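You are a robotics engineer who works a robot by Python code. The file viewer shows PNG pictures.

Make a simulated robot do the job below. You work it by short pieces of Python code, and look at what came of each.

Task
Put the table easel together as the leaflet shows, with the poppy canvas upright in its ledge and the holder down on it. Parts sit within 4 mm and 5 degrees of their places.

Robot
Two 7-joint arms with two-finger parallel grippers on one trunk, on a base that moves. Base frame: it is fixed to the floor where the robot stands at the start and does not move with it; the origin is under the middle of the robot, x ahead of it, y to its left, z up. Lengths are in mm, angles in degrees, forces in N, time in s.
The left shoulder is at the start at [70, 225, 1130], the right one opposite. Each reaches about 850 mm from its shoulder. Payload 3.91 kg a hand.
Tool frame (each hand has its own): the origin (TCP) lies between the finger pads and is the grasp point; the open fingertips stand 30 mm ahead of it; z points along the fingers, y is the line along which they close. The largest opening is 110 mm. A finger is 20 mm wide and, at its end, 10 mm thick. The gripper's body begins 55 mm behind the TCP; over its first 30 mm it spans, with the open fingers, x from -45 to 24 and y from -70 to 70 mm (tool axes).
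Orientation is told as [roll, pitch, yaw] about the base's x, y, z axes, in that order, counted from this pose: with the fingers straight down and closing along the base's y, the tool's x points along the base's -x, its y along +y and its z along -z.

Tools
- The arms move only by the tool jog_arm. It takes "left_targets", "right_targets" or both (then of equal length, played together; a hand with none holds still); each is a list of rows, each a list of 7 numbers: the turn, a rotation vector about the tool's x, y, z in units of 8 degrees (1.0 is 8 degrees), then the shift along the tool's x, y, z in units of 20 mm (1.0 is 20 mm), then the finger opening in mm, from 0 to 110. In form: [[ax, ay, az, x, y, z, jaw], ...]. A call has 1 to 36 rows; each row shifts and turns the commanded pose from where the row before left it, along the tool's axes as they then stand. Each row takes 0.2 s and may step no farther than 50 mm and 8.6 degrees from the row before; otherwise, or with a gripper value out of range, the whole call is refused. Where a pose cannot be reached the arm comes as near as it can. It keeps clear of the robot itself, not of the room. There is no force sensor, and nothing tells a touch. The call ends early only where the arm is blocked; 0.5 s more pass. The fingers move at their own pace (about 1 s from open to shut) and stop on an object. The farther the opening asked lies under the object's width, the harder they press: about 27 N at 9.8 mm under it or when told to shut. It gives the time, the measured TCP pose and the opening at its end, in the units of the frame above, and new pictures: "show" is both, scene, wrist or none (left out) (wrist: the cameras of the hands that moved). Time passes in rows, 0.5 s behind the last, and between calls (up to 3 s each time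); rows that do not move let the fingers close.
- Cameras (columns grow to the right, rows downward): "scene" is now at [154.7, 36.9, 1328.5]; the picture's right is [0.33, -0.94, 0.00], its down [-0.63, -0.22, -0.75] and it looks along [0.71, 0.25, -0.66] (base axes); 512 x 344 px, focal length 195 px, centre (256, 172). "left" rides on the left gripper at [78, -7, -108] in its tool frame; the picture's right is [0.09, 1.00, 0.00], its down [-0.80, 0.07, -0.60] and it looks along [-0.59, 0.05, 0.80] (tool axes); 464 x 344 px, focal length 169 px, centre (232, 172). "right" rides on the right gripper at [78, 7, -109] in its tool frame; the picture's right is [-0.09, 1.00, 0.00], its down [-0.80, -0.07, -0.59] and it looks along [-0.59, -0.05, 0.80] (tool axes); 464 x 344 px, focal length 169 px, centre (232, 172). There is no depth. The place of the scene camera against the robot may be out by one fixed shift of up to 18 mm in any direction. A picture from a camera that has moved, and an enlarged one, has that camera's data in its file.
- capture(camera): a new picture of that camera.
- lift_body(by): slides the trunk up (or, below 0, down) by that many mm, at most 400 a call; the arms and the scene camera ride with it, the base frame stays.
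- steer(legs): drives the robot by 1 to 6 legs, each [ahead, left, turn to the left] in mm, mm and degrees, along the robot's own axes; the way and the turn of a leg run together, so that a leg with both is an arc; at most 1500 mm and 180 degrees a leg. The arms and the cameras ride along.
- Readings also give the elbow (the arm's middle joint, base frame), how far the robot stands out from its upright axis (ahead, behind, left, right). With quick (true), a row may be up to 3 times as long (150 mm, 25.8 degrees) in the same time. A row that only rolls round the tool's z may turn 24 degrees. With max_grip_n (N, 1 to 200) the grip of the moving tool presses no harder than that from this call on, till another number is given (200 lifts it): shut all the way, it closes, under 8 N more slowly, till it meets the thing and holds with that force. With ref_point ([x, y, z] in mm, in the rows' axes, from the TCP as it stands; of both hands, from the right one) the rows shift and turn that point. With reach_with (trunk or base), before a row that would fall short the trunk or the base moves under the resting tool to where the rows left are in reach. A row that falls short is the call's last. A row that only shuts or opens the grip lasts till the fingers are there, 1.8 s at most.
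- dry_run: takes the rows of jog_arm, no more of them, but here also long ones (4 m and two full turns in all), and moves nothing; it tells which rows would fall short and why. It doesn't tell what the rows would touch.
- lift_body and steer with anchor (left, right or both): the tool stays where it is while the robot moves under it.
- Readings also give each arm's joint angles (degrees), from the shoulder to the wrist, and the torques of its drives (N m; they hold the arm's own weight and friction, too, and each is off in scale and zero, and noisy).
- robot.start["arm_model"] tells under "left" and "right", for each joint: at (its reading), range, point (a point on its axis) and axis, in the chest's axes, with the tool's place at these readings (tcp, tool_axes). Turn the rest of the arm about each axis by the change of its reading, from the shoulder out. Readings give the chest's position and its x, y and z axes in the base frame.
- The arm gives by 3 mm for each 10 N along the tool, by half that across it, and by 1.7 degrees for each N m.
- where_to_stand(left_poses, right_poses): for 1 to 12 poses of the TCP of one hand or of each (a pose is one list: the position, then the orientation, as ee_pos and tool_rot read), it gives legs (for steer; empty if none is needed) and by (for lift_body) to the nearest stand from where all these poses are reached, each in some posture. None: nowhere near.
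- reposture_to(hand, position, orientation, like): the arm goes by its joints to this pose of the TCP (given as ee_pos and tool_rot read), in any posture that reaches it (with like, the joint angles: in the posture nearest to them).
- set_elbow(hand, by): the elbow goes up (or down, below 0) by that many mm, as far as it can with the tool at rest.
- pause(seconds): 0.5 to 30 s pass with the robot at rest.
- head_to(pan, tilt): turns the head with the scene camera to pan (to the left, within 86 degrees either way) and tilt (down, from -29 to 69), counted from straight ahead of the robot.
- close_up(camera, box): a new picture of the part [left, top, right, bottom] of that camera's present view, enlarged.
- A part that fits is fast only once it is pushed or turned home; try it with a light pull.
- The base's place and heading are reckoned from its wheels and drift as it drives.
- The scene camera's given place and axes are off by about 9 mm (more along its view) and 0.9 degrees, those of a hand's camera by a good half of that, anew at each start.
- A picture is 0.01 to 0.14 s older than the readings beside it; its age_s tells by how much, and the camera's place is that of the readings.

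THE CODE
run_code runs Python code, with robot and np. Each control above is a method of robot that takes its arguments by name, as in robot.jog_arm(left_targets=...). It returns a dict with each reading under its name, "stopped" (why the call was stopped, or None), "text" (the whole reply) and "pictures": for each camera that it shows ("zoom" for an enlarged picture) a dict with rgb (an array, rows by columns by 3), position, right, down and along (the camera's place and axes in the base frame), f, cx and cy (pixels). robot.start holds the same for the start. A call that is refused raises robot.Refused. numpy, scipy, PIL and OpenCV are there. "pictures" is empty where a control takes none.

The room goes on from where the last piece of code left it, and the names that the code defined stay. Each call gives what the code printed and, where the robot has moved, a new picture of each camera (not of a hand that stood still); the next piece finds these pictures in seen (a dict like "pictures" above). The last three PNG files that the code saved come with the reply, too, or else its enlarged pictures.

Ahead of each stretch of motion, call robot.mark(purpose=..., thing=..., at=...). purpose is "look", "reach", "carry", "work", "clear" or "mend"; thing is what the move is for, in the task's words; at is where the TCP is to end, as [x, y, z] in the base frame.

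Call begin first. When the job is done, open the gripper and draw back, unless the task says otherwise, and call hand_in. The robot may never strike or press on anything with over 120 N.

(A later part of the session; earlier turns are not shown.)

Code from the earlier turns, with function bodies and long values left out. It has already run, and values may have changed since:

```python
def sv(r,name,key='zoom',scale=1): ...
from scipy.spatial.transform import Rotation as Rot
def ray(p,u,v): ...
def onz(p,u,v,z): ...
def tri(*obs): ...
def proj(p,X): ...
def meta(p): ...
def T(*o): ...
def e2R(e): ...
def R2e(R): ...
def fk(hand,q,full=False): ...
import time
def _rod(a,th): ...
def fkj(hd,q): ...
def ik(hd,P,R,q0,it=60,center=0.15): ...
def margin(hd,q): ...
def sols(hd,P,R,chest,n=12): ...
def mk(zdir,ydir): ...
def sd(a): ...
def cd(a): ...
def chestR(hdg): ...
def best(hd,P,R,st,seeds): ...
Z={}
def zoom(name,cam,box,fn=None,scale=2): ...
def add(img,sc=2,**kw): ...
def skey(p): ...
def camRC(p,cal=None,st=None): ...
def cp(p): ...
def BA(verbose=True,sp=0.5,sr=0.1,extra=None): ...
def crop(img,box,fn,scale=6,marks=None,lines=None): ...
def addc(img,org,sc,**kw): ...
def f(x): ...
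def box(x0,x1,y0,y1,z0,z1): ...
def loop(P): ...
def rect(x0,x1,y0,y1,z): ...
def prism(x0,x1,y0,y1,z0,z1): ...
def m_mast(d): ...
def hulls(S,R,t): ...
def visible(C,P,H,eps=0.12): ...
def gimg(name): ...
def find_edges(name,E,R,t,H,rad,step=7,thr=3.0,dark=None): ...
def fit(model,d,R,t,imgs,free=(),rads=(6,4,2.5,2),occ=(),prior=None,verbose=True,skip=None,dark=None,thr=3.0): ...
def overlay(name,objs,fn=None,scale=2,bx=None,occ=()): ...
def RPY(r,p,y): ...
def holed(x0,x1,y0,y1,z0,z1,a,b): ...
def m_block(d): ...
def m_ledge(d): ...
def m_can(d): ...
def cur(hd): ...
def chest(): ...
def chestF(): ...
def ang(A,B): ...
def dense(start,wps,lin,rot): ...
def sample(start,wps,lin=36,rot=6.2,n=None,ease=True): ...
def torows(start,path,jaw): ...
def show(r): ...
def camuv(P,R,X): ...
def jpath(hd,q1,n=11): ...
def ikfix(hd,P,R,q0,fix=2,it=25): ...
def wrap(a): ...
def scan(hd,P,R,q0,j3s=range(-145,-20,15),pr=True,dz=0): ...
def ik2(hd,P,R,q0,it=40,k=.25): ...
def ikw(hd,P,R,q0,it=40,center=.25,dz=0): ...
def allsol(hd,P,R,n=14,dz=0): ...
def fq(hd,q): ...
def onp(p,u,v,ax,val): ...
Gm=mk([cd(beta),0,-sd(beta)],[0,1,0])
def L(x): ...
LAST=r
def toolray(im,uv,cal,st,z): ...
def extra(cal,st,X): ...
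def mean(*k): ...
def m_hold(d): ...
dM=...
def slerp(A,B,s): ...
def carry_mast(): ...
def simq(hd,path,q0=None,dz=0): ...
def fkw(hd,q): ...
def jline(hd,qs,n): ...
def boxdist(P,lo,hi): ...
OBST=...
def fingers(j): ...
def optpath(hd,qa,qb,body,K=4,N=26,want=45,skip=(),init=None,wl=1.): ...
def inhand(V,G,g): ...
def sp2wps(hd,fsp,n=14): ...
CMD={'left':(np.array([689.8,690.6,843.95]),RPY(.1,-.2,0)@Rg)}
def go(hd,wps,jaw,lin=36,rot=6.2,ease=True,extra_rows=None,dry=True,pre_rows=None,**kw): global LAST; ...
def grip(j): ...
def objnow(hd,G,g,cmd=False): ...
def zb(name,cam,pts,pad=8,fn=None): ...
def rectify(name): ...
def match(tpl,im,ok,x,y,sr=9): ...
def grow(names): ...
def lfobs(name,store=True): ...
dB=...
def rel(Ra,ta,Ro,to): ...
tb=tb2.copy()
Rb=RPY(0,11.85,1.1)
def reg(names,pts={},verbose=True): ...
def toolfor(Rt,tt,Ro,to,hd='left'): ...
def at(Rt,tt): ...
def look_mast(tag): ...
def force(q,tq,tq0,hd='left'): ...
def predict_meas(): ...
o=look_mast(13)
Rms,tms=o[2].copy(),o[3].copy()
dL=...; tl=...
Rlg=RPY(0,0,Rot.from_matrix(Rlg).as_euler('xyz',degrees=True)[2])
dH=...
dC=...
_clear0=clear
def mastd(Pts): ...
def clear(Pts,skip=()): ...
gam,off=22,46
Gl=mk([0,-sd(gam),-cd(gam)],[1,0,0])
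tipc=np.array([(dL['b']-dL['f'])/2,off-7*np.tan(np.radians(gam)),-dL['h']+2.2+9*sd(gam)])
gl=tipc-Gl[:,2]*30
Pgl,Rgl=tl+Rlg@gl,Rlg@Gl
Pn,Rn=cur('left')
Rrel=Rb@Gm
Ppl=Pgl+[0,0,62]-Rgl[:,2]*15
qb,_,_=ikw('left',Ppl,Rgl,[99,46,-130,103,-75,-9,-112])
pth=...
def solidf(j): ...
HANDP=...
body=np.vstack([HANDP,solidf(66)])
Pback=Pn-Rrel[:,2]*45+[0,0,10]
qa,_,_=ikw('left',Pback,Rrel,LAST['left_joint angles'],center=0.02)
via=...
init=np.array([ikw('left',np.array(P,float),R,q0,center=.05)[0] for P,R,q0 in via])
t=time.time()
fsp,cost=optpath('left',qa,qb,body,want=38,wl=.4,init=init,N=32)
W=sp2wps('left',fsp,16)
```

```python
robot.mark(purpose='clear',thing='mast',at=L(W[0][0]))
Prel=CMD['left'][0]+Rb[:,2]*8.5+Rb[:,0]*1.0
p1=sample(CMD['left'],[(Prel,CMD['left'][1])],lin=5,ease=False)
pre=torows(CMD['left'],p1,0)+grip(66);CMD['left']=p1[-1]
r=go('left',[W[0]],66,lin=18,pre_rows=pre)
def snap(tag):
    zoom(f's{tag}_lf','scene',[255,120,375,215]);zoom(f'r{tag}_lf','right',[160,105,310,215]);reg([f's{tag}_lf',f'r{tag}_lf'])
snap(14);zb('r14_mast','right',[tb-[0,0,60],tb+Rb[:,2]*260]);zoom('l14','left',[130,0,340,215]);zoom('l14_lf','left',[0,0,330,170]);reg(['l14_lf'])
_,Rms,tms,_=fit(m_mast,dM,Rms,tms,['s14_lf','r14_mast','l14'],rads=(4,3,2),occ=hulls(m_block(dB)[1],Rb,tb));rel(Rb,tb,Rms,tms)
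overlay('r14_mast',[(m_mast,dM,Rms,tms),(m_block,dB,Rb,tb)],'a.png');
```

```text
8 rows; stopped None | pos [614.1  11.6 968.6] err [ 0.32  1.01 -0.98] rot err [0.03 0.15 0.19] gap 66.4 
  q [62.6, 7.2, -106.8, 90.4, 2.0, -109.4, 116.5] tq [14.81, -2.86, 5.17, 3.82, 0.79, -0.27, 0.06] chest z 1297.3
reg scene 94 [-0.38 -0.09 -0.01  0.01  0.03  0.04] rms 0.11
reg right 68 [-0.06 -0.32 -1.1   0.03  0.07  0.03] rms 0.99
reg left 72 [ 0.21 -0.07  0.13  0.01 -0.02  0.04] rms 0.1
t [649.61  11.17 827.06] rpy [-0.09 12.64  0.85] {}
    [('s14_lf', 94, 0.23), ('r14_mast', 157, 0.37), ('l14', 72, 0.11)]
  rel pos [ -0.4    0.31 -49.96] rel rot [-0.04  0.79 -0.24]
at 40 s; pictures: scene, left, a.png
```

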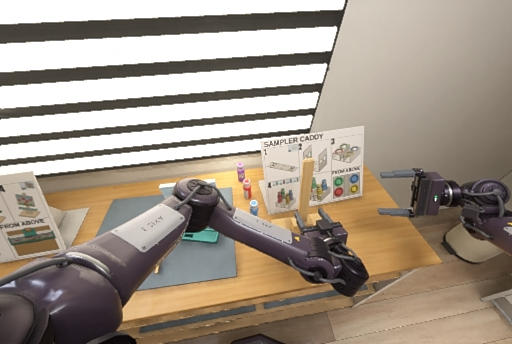

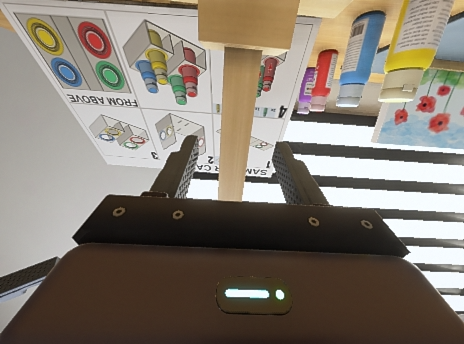

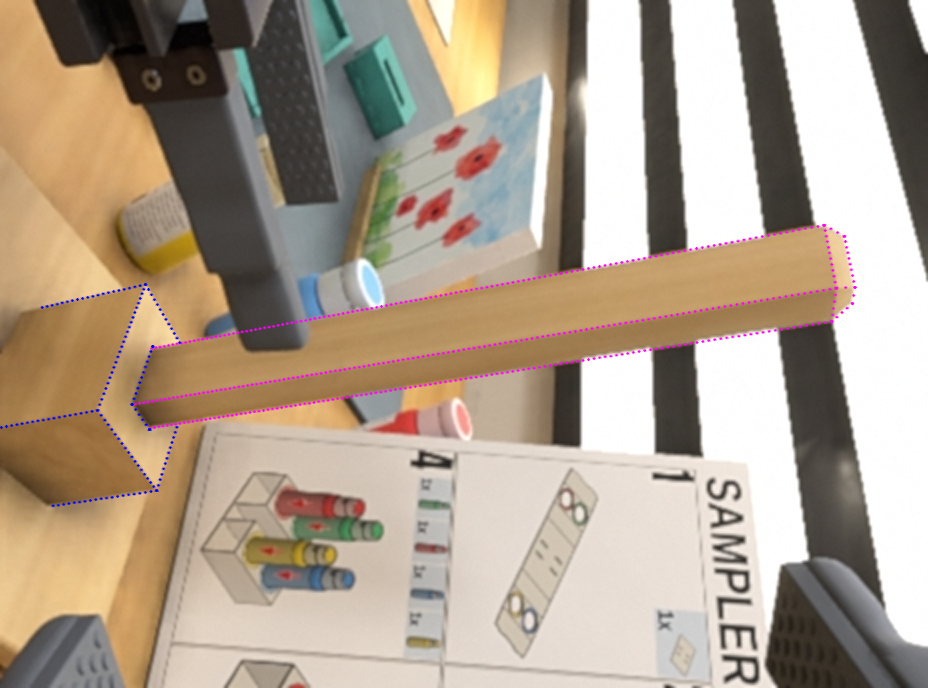

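```python
def eqsample(start,wps,lin=45,rot=8.2,ease=True,nmax=36):
    Tt,f=dense(start,wps,lin,rot);u=np.linspace(0,Tt,400);pp=[f(x) for x in u]
    c=np.r_[0,np.cumsum([max(np.linalg.norm(pp[i+1][0]-pp[i][0])/lin,ang(pp[i][1],pp[i+1][1])/rot,1e-6) for i in range(399)])]
    n=int(np.ceil(c[-1]));w=np.ones(n)
    if ease and n+2<=nmax: w=np.r_[.45,np.ones(n-1),.7,.35] if n>3 else w
    s=np.cumsum(w)/w.sum()*c[-1];return [f(min(x,Tt)) for x in np.interp(s,c,u)]
def gop(hd,p,jaw,**kw):
    global LAST
    rows=torows(CMD[hd],p,jaw);tx=robot.dry_run(**{hd+'_targets':rows})['text']
    if 'every row is in reach' not in tx: print('NOT MOVED',len(rows),tx);return None
    r=robot.jog_arm(**{hd+'_targets':rows},**kw);LAST=r;CMD[hd]=p[-1]
    P,R=cur(hd);print(len(rows),'rows; stopped',r['stopped'],'| pos',P,'err',P-p[-1][0],'rot err',np.degrees(Rot.from_matrix(R@p[-1][1].T).as_rotvec()),'gap',r[hd+'_finger_gap'],'\n  q',r[hd+'_joint angles'],'tq',r[hd+'_joint torques'],'chest z',r['chest position'][2])
    if r['stopped']: print(r['text'])
    return r
p=eqsample(CMD['left'],W[1:],rot=8.4);print(len(p))
robot.mark(purpose='reach',thing='ledge',at=L(Pgl))
r=gop('left',p,66)
if r:
    zoom('l15','left',[140,20,330,215]);zoom('s15_parts','scene',[135,172,245,247]);snap(15)
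    overlay('l15',[(m_ledge,dL,Rlg,tl)],'a.png')
```

```text
36
36 rows; stopped None | pos [682.6 360.  914.9] err [ 0.66  0.17 -1.6 ] rot err [-0.05  0.2   0.01] gap 66.4 
  q [104.1, 42.5, -135.5, 105.5, -73.5, -6.1, -108.1] tq [14.48, -1.94, 4.14, -1.55, -0.7, -0.07, 0.12] chest z 1292.9
reg right 68 [-0.94 -0.87  0.09 -0.03 -0.01  0.01] rms 0.74
reg scene 94 [-0.42 -0.02 -0.08  0.02  0.03  0.04] rms 0.27
at 48 s; pictures: scene, left, a.png
```

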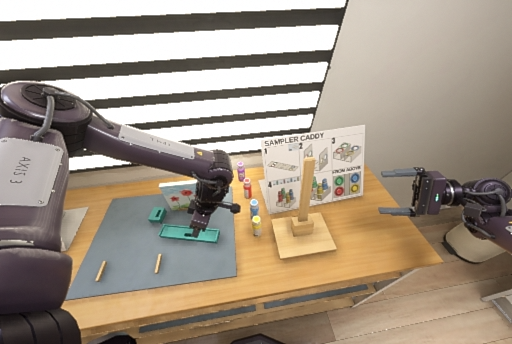

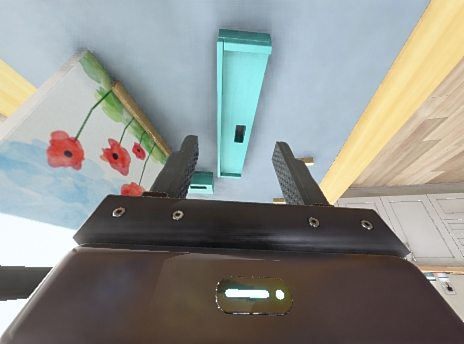

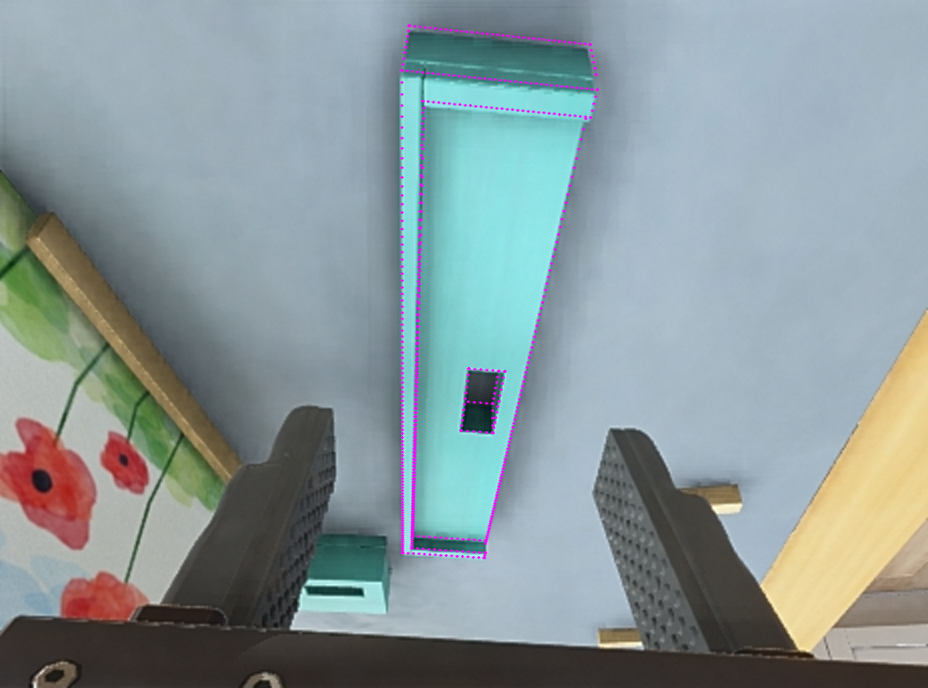

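```python
zoom('s15_base','scene',[263,195,349,263]);zoom('s15_top','scene',[265,148,351,206]);zb('r15_mast','right',[tb-[0,0,60],tb+Rb[:,2]*260]);zb('r15_top','right',[tb+Rb[:,2]*200,tb+Rb[:,2]*270]);zb('r15_tip','right',[tb-[30,45,60],tb+[20,45,60]])
_,Rb2,tb2,_=fit(m_block,dB,Rb,tb,['s15_base','r15_tip'],rads=(3,2),occ=hulls(m_mast(dM)[1],Rms,tms));rel(Rb,tb,Rb2,tb2)
_,Rms,tms,_=fit(m_mast,dM,Rms,tms,['s15_base','s15_top','r15_mast','r15_top','r15_tip'],rads=(3,2),occ=hulls(m_block(dB)[1],Rb,tb));rel(Rb,tb,Rms,tms)
_,R_,t_,_=fit(m_ledge,dL,Rlg,tl,['l15'],rads=(3,2),prior=[2,2,1,.3,.3,1]);rel(Rlg,tl,R_,t_)
ledP=inhand(np.array([[x,y,z] for x in(-29.5,14) for y in np.linspace(-107,107,9) for z in(-16,7.5)]),Gl,gl)
body=np.vstack([HANDP,solidf(44),ledP])
Rtop=Rms@Gl;Ptop=tms+Rms@(gl+[0,0,300+16+30])
qa,_,_=ikw('left',Pgl+[0,0,40],Rgl,LAST['left_joint angles'],center=0.02);qb,_,_=ikw('left',Ptop,Rtop,[118,31,-114,84,-56,39,93]);print(fq('left',qa),fq('left',qb))
_ob=OBST.pop('ledge')
t=time.time();fsp,cost=optpath('left',qa,qb,body,want=45,wl=.6,N=30);print(cost,time.time()-t)
W=sp2wps('left',fsp,16)
for s,(P,R) in zip(np.linspace(0,1,17),W):print(np.round(P),np.round(R2e(R)),fq('left',fsp(s)),round(clear(P+body@R.T).min()),'ledge rpy',np.round(Rot.from_matrix(R@Gl.T).as_euler('xyz',degrees=True)))
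down=[(tms+Rms@(gl+[0,0,z]),Rtop) for z in(300,240,180,120,66)]
print(len(eqsample(W[0],W[1:])));print(robot.dry_run(left_targets=torows(CMD['left'],[(Pgl,Rgl)]+W+down,70))['text'])
```

```text
t [660.13  11.23 875.89] rpy [ 0.13 11.5   1.19] {}
    [('s15_base', 53, 0.39), ('r15_tip', 104, 0.22)]
  rel pos [-0.14  0.17 -0.01] rel rot [ 0.11 -0.35  0.09]
t [649.59  11.1  827.21] rpy [-0.15 12.63  0.67] {}
    [('s15_base', 55, 0.41), ('s15_top', 136, 0.33), ('r15_mast', 161, 0.4), ('r15_top', 123, 0.53), ('r15_tip', 104, 0.45)]
  rel pos [ -0.45   0.24 -49.82] rel rot [-0.05  0.78 -0.42]
t [689.76 420.59 823.26] rpy [ -0.     0.14 165.8 ] {}
    [('l15', 204, 0.22)]
  rel pos [-0.38 -0.79  0.23] rel rot [-0.    0.14  0.03]
[97, 42, -134, 100, -71, -10, -111](13) [122, 27, -119, 79, -58, 46, 92](26)
92.88375550818252 17.451690196990967
[683. 365. 881.] [ -0. -22.  76.] [97, 42, -134, 100, -71, -10, -111](13) 15 ledge rpy [  0.   0. 166.]
[687. 354. 905.] [ -1. -17.  89.] [101, 45, -132, 101, -71, -2, -101](13) 49 ledge rpy [  5.   1. 179.]
[689. 340. 931.] [  1. -13. 102.] [105, 47, -132, 101, -71, 5, -92](13) 48 ledge rpy [   9.   -1. -168.]
[691. 324. 956.] [  3.  -9. 114.] [108, 48, -131, 101, -71, 12, -81](13) 44 ledge rpy [  13.   -3. -155.]
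[694. 305. 981.] [  6.  -8. 127.] [111, 49, -130, 100, -70, 18, -70](14) 62 ledge rpy [  14.   -6. -143.]
[ 697.  285. 1005.] [  9.  -7. 139.] [114, 49, -129, 99, -69, 24, -58](15) 74 ledge rpy [  14.   -9. -130.]
[ 701.  264. 1028.] [ 11.  -9. 151.] [116, 48, -129, 97, -67, 29, -45](17) 84 ledge rpy [  13.  -11. -117.]
[ 705.  244. 1052.] [ 13. -11. 163.] [118, 46, -128, 96, -66, 34, -32](18) 96 ledge rpy [  10.  -13. -105.]
[ 708.  224. 1076.] [ 13. -14. 174.] [120, 45, -127, 94, -65, 38, -19](19) 101 ledge rpy [  7. -13. -92.]
[ 712.  205. 1101.] [  13.  -18. -174.] [122, 43, -126, 92, -64, 41, -5](20) 105 ledge rpy [  4. -12. -80.]
[ 717.  185. 1127.] [  12.  -21. -162.] [123, 42, -125, 91, -63, 44, 9](21) 110 ledge rpy [  1. -11. -67.]
[ 723.  166. 1153.] [  10.  -24. -149.] [124, 41, -124, 89, -61, 46, 23](23) 78 ledge rpy [ -2.  -9. -55.]
[ 728.  147. 1175.] [   8.  -26. -137.] [125, 40, -122, 87, -60, 47, 37](24) 52 ledge rpy [ -5.  -7. -43.]
[ 730.  128. 1190.] [   3.  -28. -123.] [125, 38, -121, 86, -58, 47, 51](26) 48 ledge rpy [ -6.  -3. -32.]
[ 730.  109. 1195.] [  -3.  -28. -110.] [125, 35, -120, 83, -58, 47, 65](26) 48 ledge rpy [ -6.   3. -21.]
[ 727.   88. 1191.] [ -9. -25. -97.] [124, 31, -119, 81, -58, 46, 78](26) 42 ledge rpy [ -4.   8. -10.]
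[ 721.   67. 1184.] [-14. -22. -84.] [122, 27, -119, 79, -58, 46, 92](26) 32 ledge rpy [-0. 13.  1.]
27
every row is in reach
at 48 s; pictures: scene, 187_zoom.png, 189_zoom.png, 191_zoom.png
```

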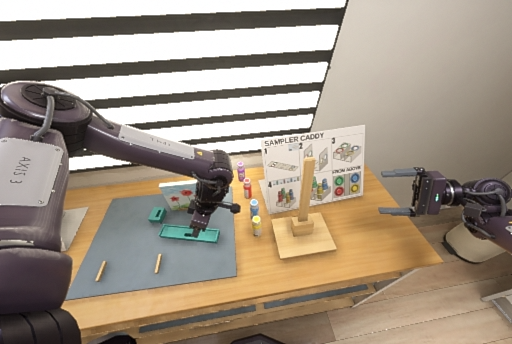

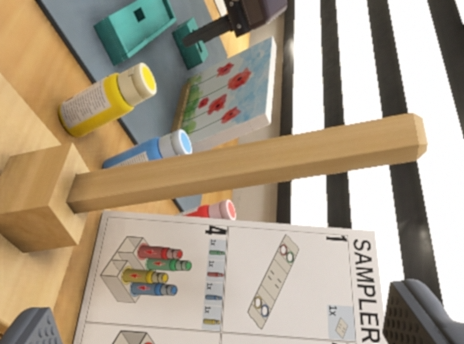

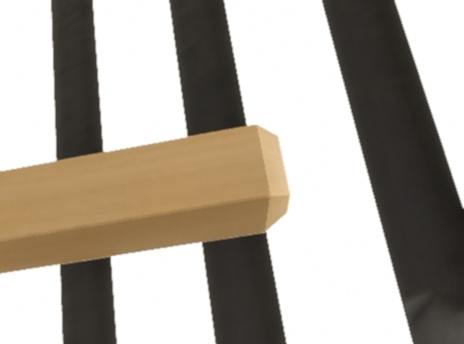

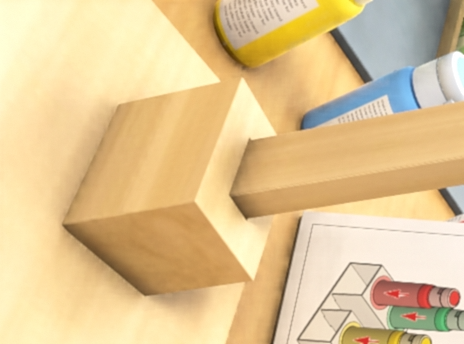

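```python
tl=(tl+t_)/2;Pgl=tl+Rlg@gl
r=go('left',[(Pgl+[0,0,25]-Rgl[:,2]*4,Rgl),(Pgl+[0,0,.5],Rgl,.6)],lambda s:np.interp(s,[0,1],[66,60]),lin=22,extra_rows=grip(0))
zoom('l16','left',[130,0,350,215]);zoom('s16_parts','scene',[150,205,236,263]);snap(16)
_,R_,t_,_=fit(m_ledge,dL,Rlg,tl,['l16','s16_parts'],rads=(4,3,2),dark=60);rel(Rlg,tl,R_,t_)
P,R=cur('left');print(R_.T@(P-t_),gl,np.degrees(Rot.from_matrix(R_.T@R@Gl.T).as_rotvec()))
overlay('l16',[(m_ledge,dL,R_,t_)],'a.png');overlay('s16_parts',[(m_ledge,dL,R_,t_)],'b.png');
```

```text
8 rows; stopped None | pos [683.2 367.  840.1] err [-0.4   1.39 -1.1 ] rot err [ 0.29 -0.07  0.03] gap 42.7 
  q [88.6, 40.9, -131.1, 94.6, -68.6, -13.5, -112.4] tq [14.4, 1.58, 3.42, -0.2, -0.86, 0.07, 0.03] chest z 1298.7
reg scene 93 [-0.21 -0.15 -0.2   0.01  0.01  0.03] rms 0.24
reg right 68 [-1.   -0.94  0.13 -0.03 -0.01  0.01] rms 0.19
t [689.3  420.42 822.7 ] rpy [  0.03   0.42 165.87] {}
    [('l16', 140, 0.32), ('s16_parts', 263, 0.12)]
  rel pos [ 0.21 -0.12 -0.45] rel rot [0.03 0.42 0.1 ]
[-7.25 53.3  17.31] [-7.74 54.41 17.55] [-0.33 -0.42 -0.07]
at 51 s; pictures: scene, left, a.png, b.png
```

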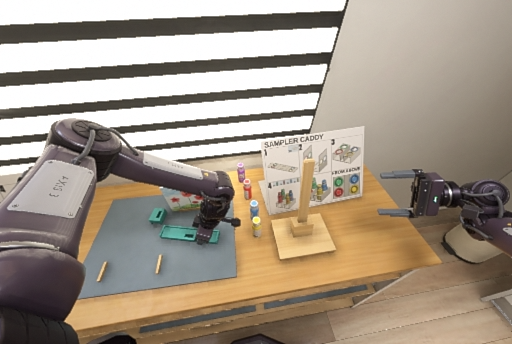

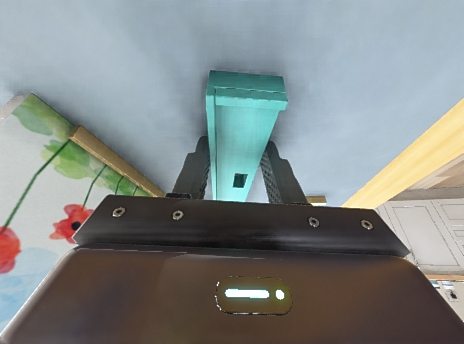

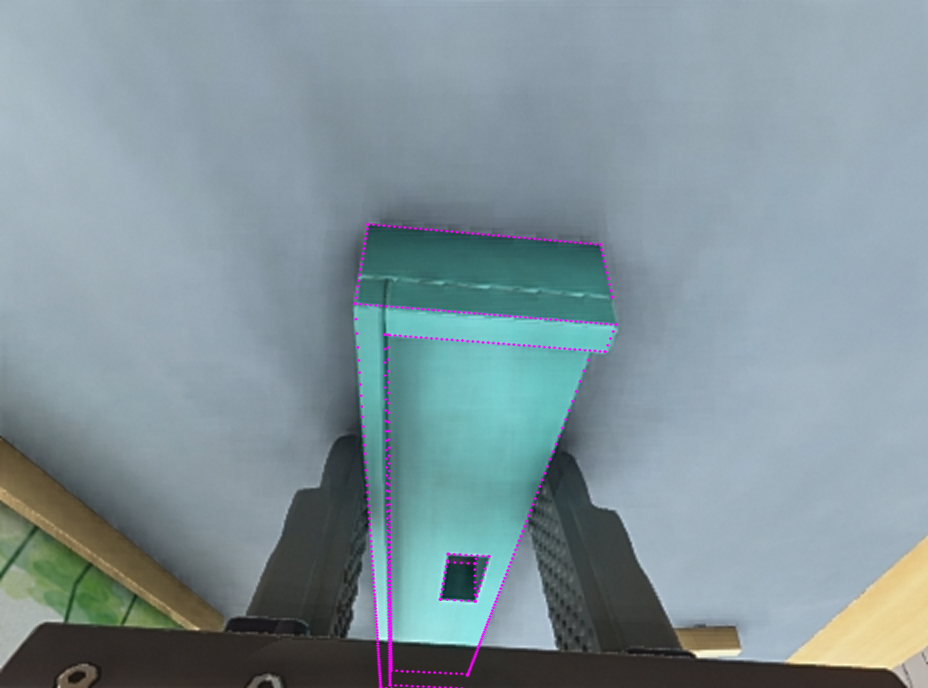

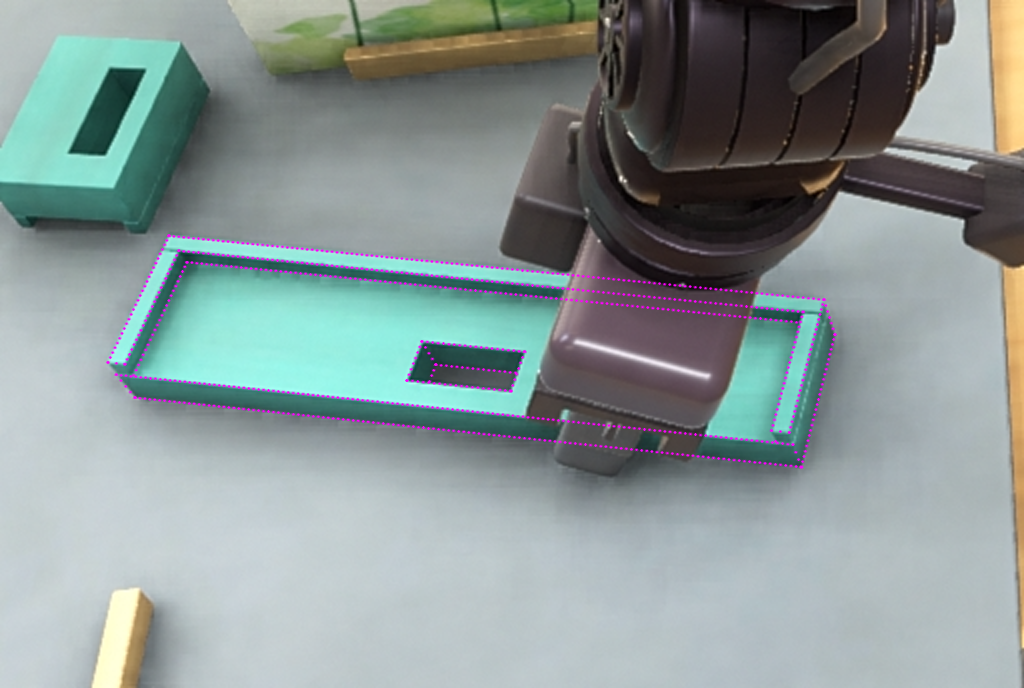

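```python
robot.mark(purpose='carry',thing='ledge',at=L(tb+Rb@(gl+[0,0,16])))
r=go('left',[W[0]],0,lin=14)
def inhand_fit(model,d,G,g,tag,box=[130,0,350,215],prior=[1.5,4,4,6,1,1]):
    Ro,to=objnow('left',G,g);zoom(f'l{tag}','left',box)
    _,Ro,to,_=fit(model,d,Ro,to,[f'l{tag}'],rads=(6,4,3,2),prior=prior);P,R=cur('left')
    print('tcp in part',Ro.T@(P-to),'nominal',g,'turn',np.degrees(Rot.from_matrix(Ro.T@R@G.T).as_rotvec()));overlay(f'l{tag}',[(model,d,Ro,to)],'a.png');return Ro,to
_=inhand_fit(m_ledge,dL,Gl,gl,17)
```

```text
5 rows; stopped None | pos [684.2 366.  880.7] err [0.88 0.72 0.11] rot err [0.22 0.04 0.07] gap 0.0 
  q [93.6, 43.8, -129.7, 99.9, -73.5, -12.2, -111.3] tq [14.39, -0.65, 4.03, -0.52, -0.72, -0.06, 0.06] chest z 1298.7
t [690.15 419.22 864.59] rpy [ -1.99   3.02 165.44] {}
    [('l17', 53, 0.43)]
tcp in part [-8.46 52.43 17.51] nominal [-7.74 54.41 17.55] turn [ 1.78 -3.12  0.34]
at 53 s; pictures: scene, left, a.png
```

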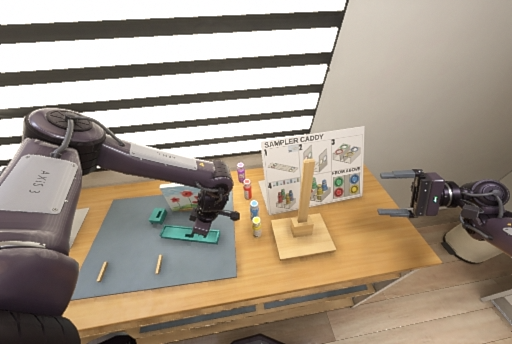

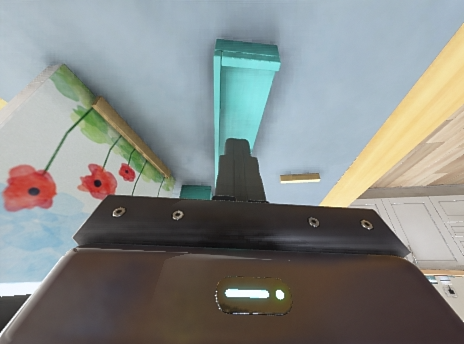

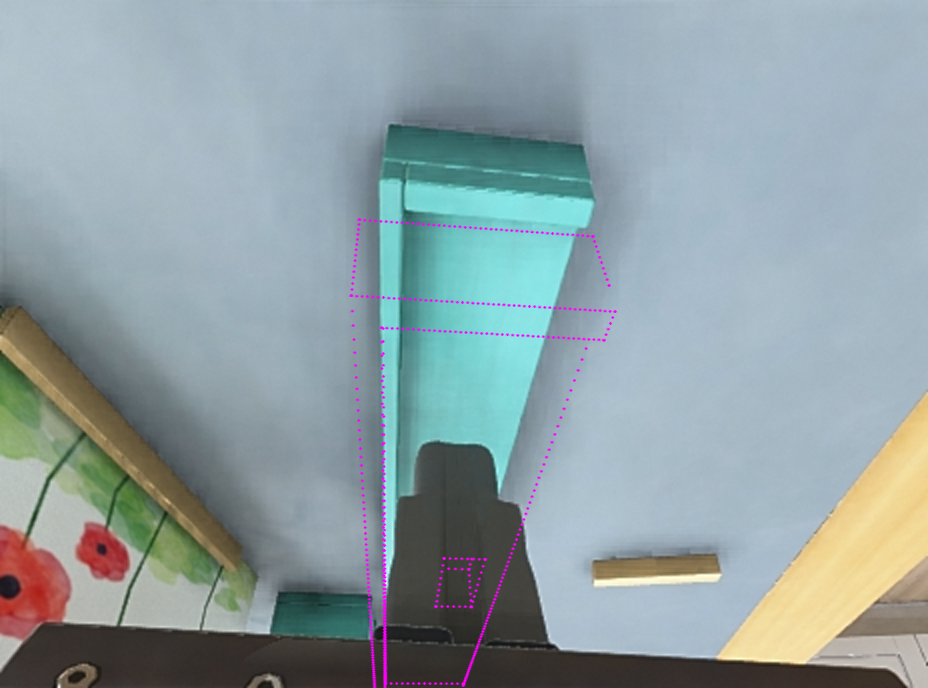

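```python
zoom('s17_parts','scene',[150,205,236,263]);snap(17);zoom('r17_parts','right',[165,15,245,75])
_,R_,t_,_=fit(m_ledge,dL,Rlg,tl,['l17','s17_parts','r17_parts'],rads=(10,6,4,3,2),dark=60);rel(Rlg,tl,R_,t_)
overlay('l17',[(m_ledge,dL,R_,t_)],'a.png');overlay('s17_parts',[(m_ledge,dL,R_,t_)],'b.png');overlay('r17_parts',[(m_ledge,dL,R_,t_)],'c.png')
print(r['text'])
```

```text
reg scene 93 [-0.14 -0.04 -0.23  0.01  0.01  0.04] rms 0.27
reg right 68 [-0.97 -0.92  0.08 -0.04 -0.02  0.01] rms 0.9
t [689.4  419.9  823.27] rpy [  0.3    0.57 165.23] {}
    [('l17', 145, 0.47), ('s17_parts', 278, 0.13), ('r17_parts', 125, 0.4)]
  rel pos [-0.01  0.36  0.12] rel rot [ 0.3   0.57 -0.55]
clock: 52.6
left_ee_pos: [684.2, 366.0, 880.7]
left_tool_rot: [0.1, -22.2, 75.8]
left_finger_gap: 0.0
left_joint angles: [93.6, 43.8, -129.7, 99.9, -73.5, -12.2, -111.3]
left_joint torques: [14.39, -0.65, 4.03, -0.52, -0.72, -0.06, 0.06]
left_elbow: [625.1, 494.1, 1300.6]
right_ee_pos: [611.2, -204.3, 1050.6]
right_tool_rot: [73.8, 17.7, -25.4]
right_finger_gap: 109.8
right_joint angles: [71.9, 36.1, -115.5, 36.5, 69.8, 85.2, -126.0]
right_joint torques: [19.73, 1.78, 5.54, -1.88, 1.0, -0.6, 0.13]
right_elbow: [274.6, -235.5, 1211.4]
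left joints allow a turn about the tool's z of: [60.0, -280.0]
trunk travel left (down, up): [-795.0, 145.0]
robot x, y, heading: [169.7, 249.4, -25.9]
stands out: [669.0, 265.0, 502.0, 471.0]
chest position: [174.6, 244.7, 1298.7]
chest axes: [[0.8984, -0.4391, -0.0047], [0.4391, 0.8984, 0.0002], [0.0042, -0.0022, 1.0]]
head pan, tilt: [19.1, 46.1]
at 53 s; pictures: a.png, b.png, c.png
```

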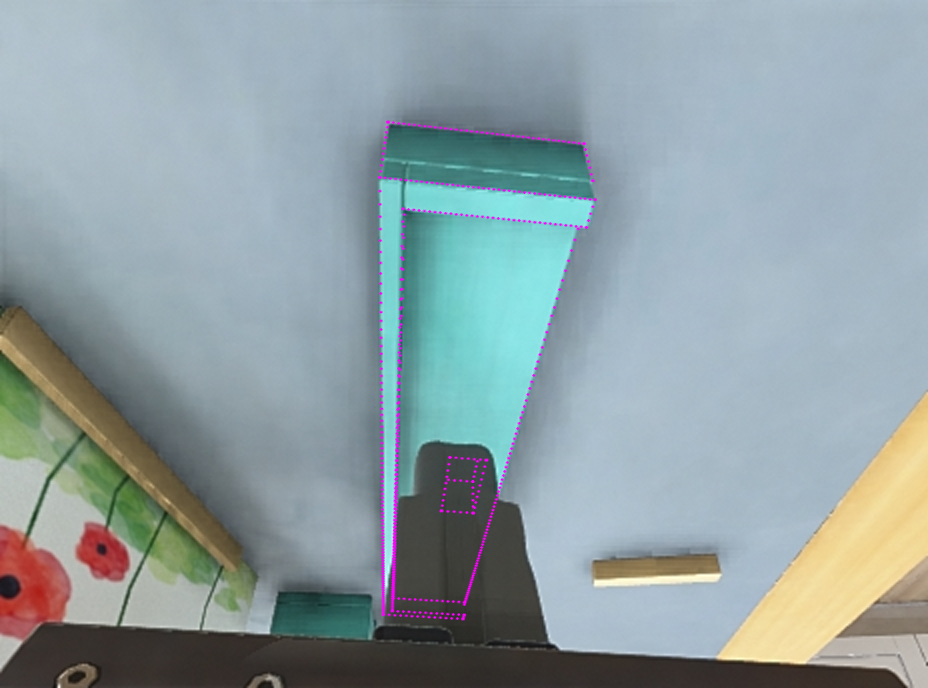

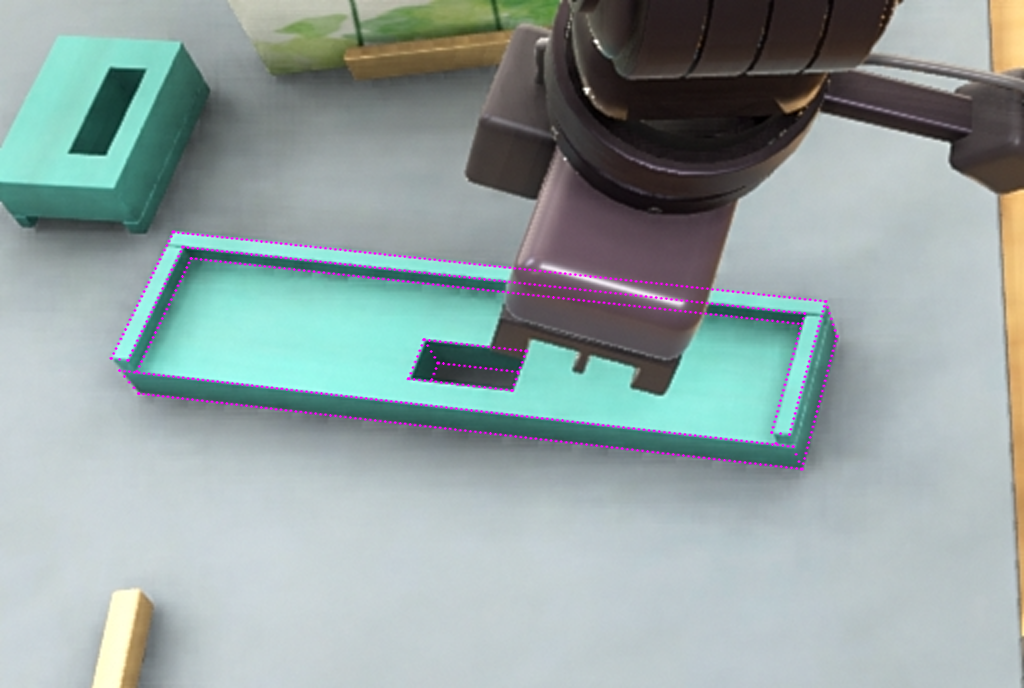

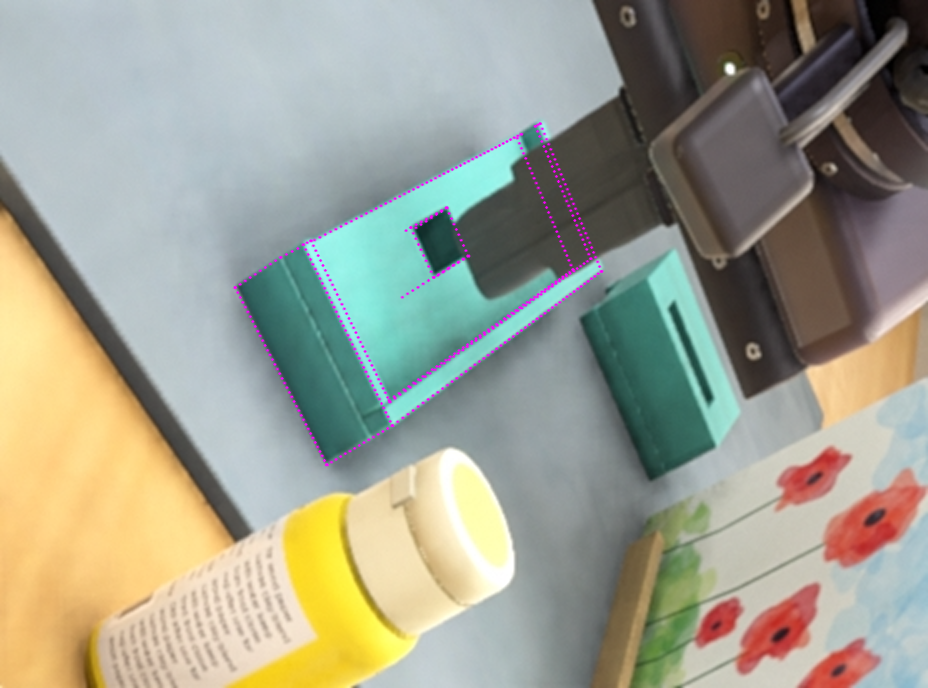

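```python
Rlg=RPY(0,0,165.25);tl=np.array([689.4,419.9,823.1])
def m_grip(d):
    j=d['j']/2;E=prism(-24,24,-62,62,-75,-55)+prism(-45,-24,-d['by'],d['by'],-130,d['bz'])
    for s in(-1,1):E+=prism(-9.5,9.5,s*(j+.5),s*(j+10),0,29.6)
    return E,[box(-1,1,-1,1,-301,-300)]
def handof(name):
    s=Z[name]['state'];return e2R(s['left_tool_rot']),np.array(s['left_ee_pos'])
overlay('s16_parts',[(m_grip,dict(j=42.7,by=30,bz=-78),*handof('s16_parts'))],'a.png')
overlay('r9_mast',[(m_grip,dict(j=31.2,by=30,bz=-78),*handof('r9_mast'))],'b.png')
overlay('l16',[(m_grip,dict(j=42.7,by=30,bz=-78),*handof('l16'))],'c.png',4,(110,190,360,330));
```

```text
at 53 s; pictures: a.png, b.png, c.png
```

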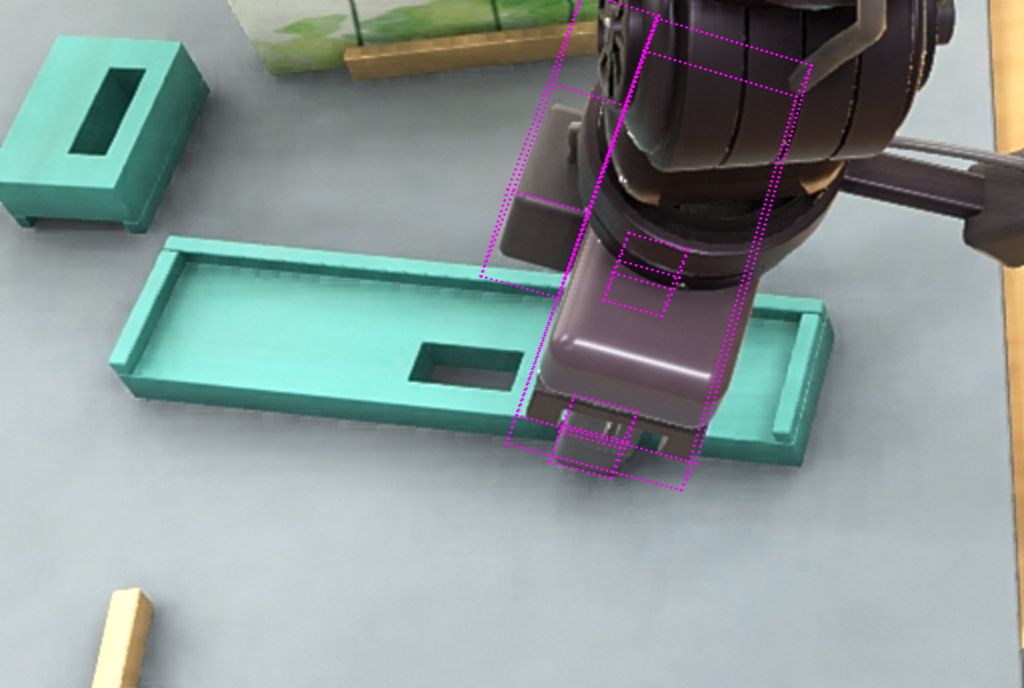

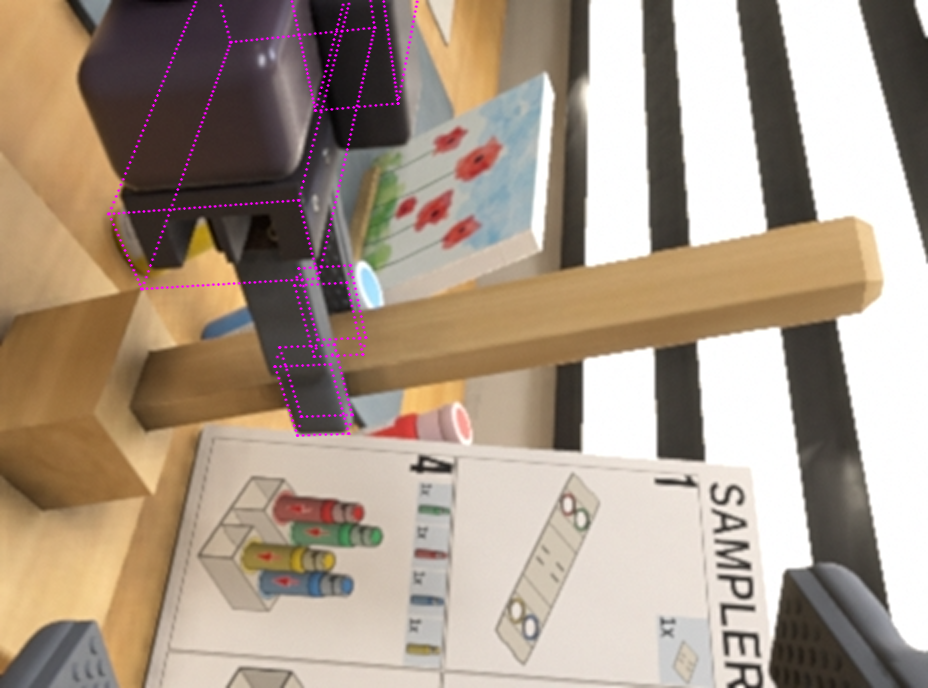

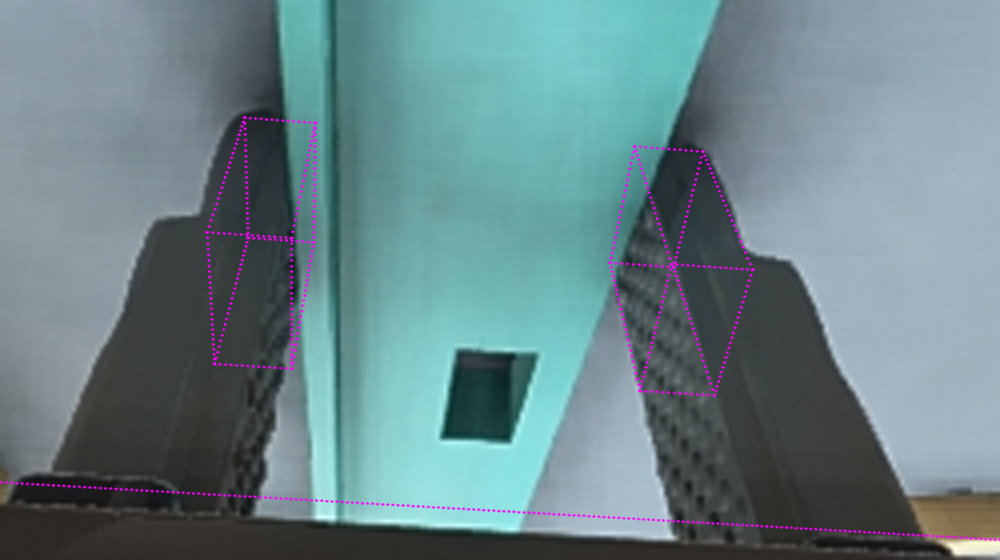

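```python
gam=18
Gl=mk([0,-sd(gam),-cd(gam)],[1,0,0])
gl=np.array([(dL['b']-dL['f'])/2,49.5,-dL['h']+0.8+9.5*sd(gam)+30*cd(gam)]);Pgl,Rgl=tl+Rlg@gl,Rlg@Gl;print(gl,Pgl)
robot.mark(purpose='mend',thing='ledge',at=L(Pgl))
s=CMD['left'];p=sample(s,[(Pgl+[0,0,32],Rgl)],n=4)
pre=torows(s,p,62);CMD['left']=p[-1]
r=go('left',[(Pgl,Rgl)],62,lin=10,pre_rows=pre)
zoom('l18','left',[130,0,350,215]);zoom('r18_parts','right',[165,15,245,75]);snap(18)
overlay('l18',[(m_ledge,dL,Rlg,tl)],'a.png');overlay('r18_parts',[(m_ledge,dL,Rlg,tl)],'b.png');
```

```text
[-7.74 49.5  16.43] [684.28 370.06 839.53]
10 rows; stopped None | pos [684.2 369.5 839.5] err [-0.08 -0.56 -0.03] rot err [0.34 0.11 0.11] gap 62.1 
  q [85.6, 46.3, -126.0, 94.9, -67.2, -15.3, -118.0] tq [13.51, 0.14, 4.25, 0.28, 0.06, 0.09, 0.0] chest z 1301.6
reg scene 94 [-0.3  -0.2   0.03  0.01  0.02  0.03] rms 0.37
reg right 68 [-0.95 -0.89  0.2  -0.05 -0.02  0.02] rms 0.83
at 55 s; pictures: scene, left, a.png, b.png
```

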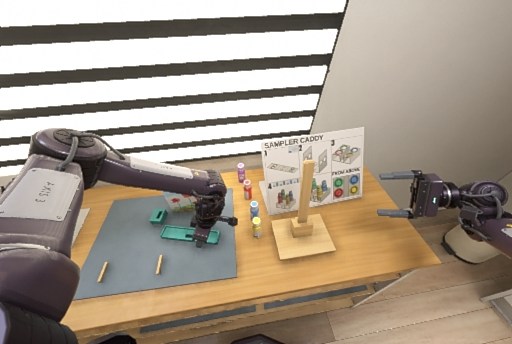

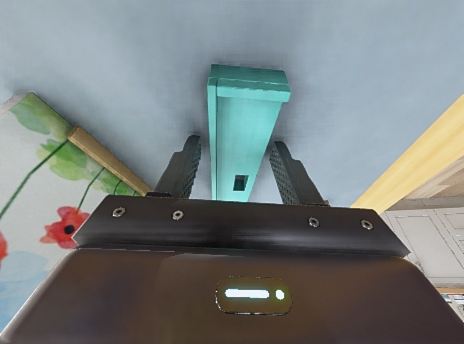

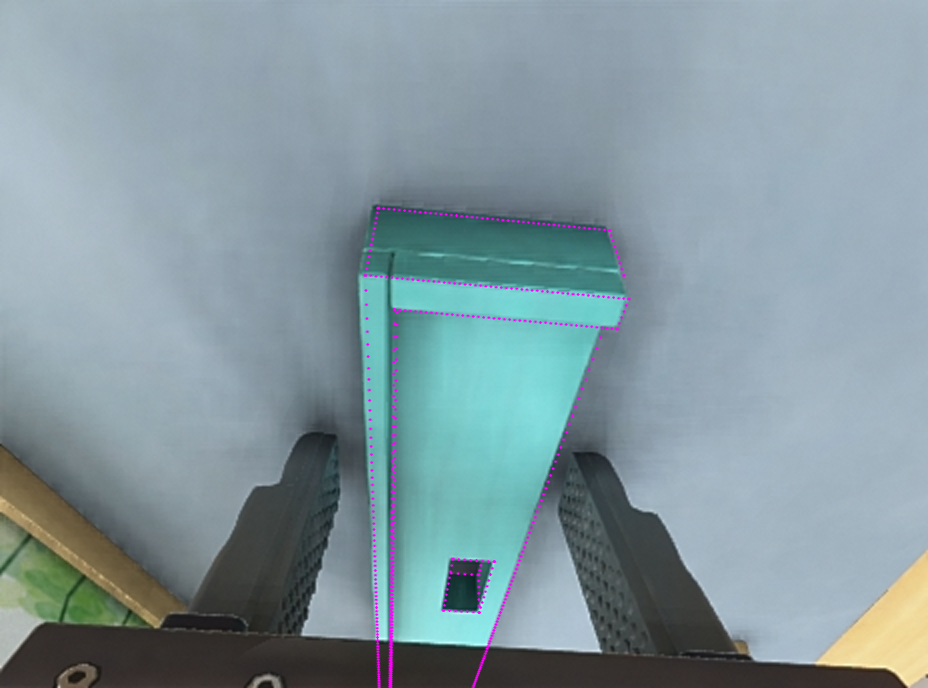

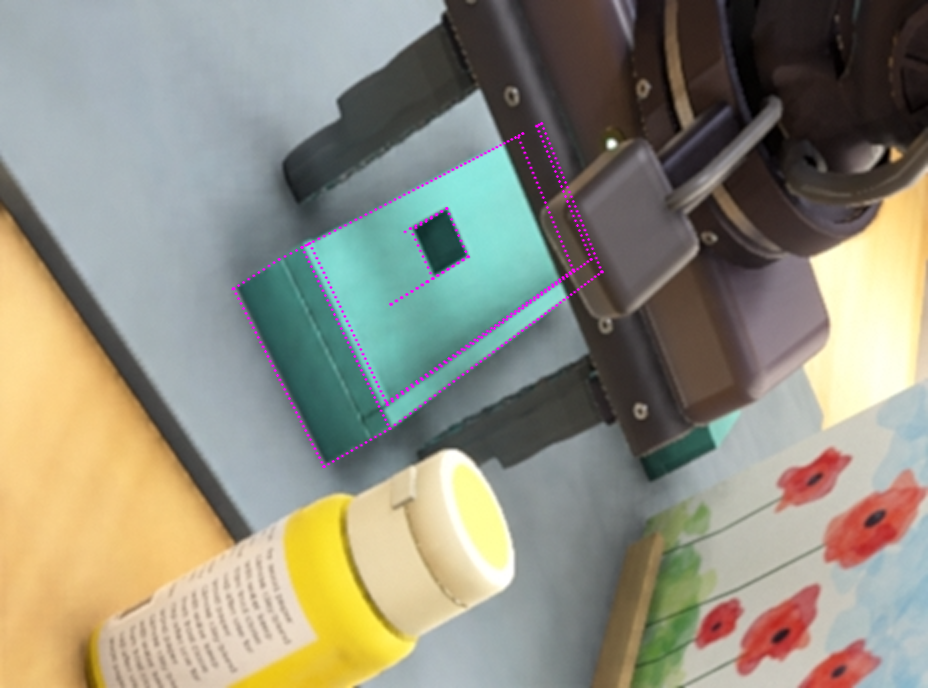

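```python
r=go('left',[(Pgl+[0,0,8],Rgl)],0,lin=3,pre_rows=grip(0))
Ro,to=inhand_fit(m_ledge,dL,Gl,gl,19)
zoom('r19_parts','right',[165,15,245,75]);zoom('s19_parts','scene',[150,205,236,263]);snap(19)
_,Ro,to,_=fit(m_ledge,dL,Ro,to,['l19','s19_parts','r19_parts'],rads=(6,4,3,2),dark=50);rel(Rlg,tl,Ro,to)
overlay('r19_parts',[(m_ledge,dL,Ro,to)],'b.png');overlay('s19_parts',[(m_ledge,dL,Ro,to)],'c.png');
```

```text
6 rows; stopped None | pos [683.8 369.6 846. ] err [-0.48 -0.46 -1.53] rot err [0.12 0.07 0.08] gap 43.1 
  q [86.6, 47.2, -125.8, 96.5, -68.1, -15.5, -117.6] tq [14.69, 1.1, 4.23, 0.08, -0.82, -0.03, 0.09] chest z 1302.4
t [689.99 418.06 832.18] rpy [ -1.4    0.86 165.48] {}
    [('l19', 132, 0.36)]
tcp in part [-6.37 48.12 14.9 ] nominal [-7.74 49.5  16.43] turn [ 1.3  -0.95 -0.16]
reg scene 94 [-0.43 -0.09 -0.03  0.01  0.03  0.04] rms 0.36
reg right 68 [-0.91 -0.88  0.06 -0.04 -0.02  0.01] rms 1.12
t [688.74 418.94 830.55] rpy [ -1.11   0.37 166.41] {}
    [('l19', 129, 1.16), ('s19_parts', 259, 0.17), ('r19_parts', 112, 0.77)]
  rel pos [0.39 1.1  7.45] rel rot [-1.11  0.36  1.17]
at 57 s; pictures: scene, left, a.png, b.png, c.png
```

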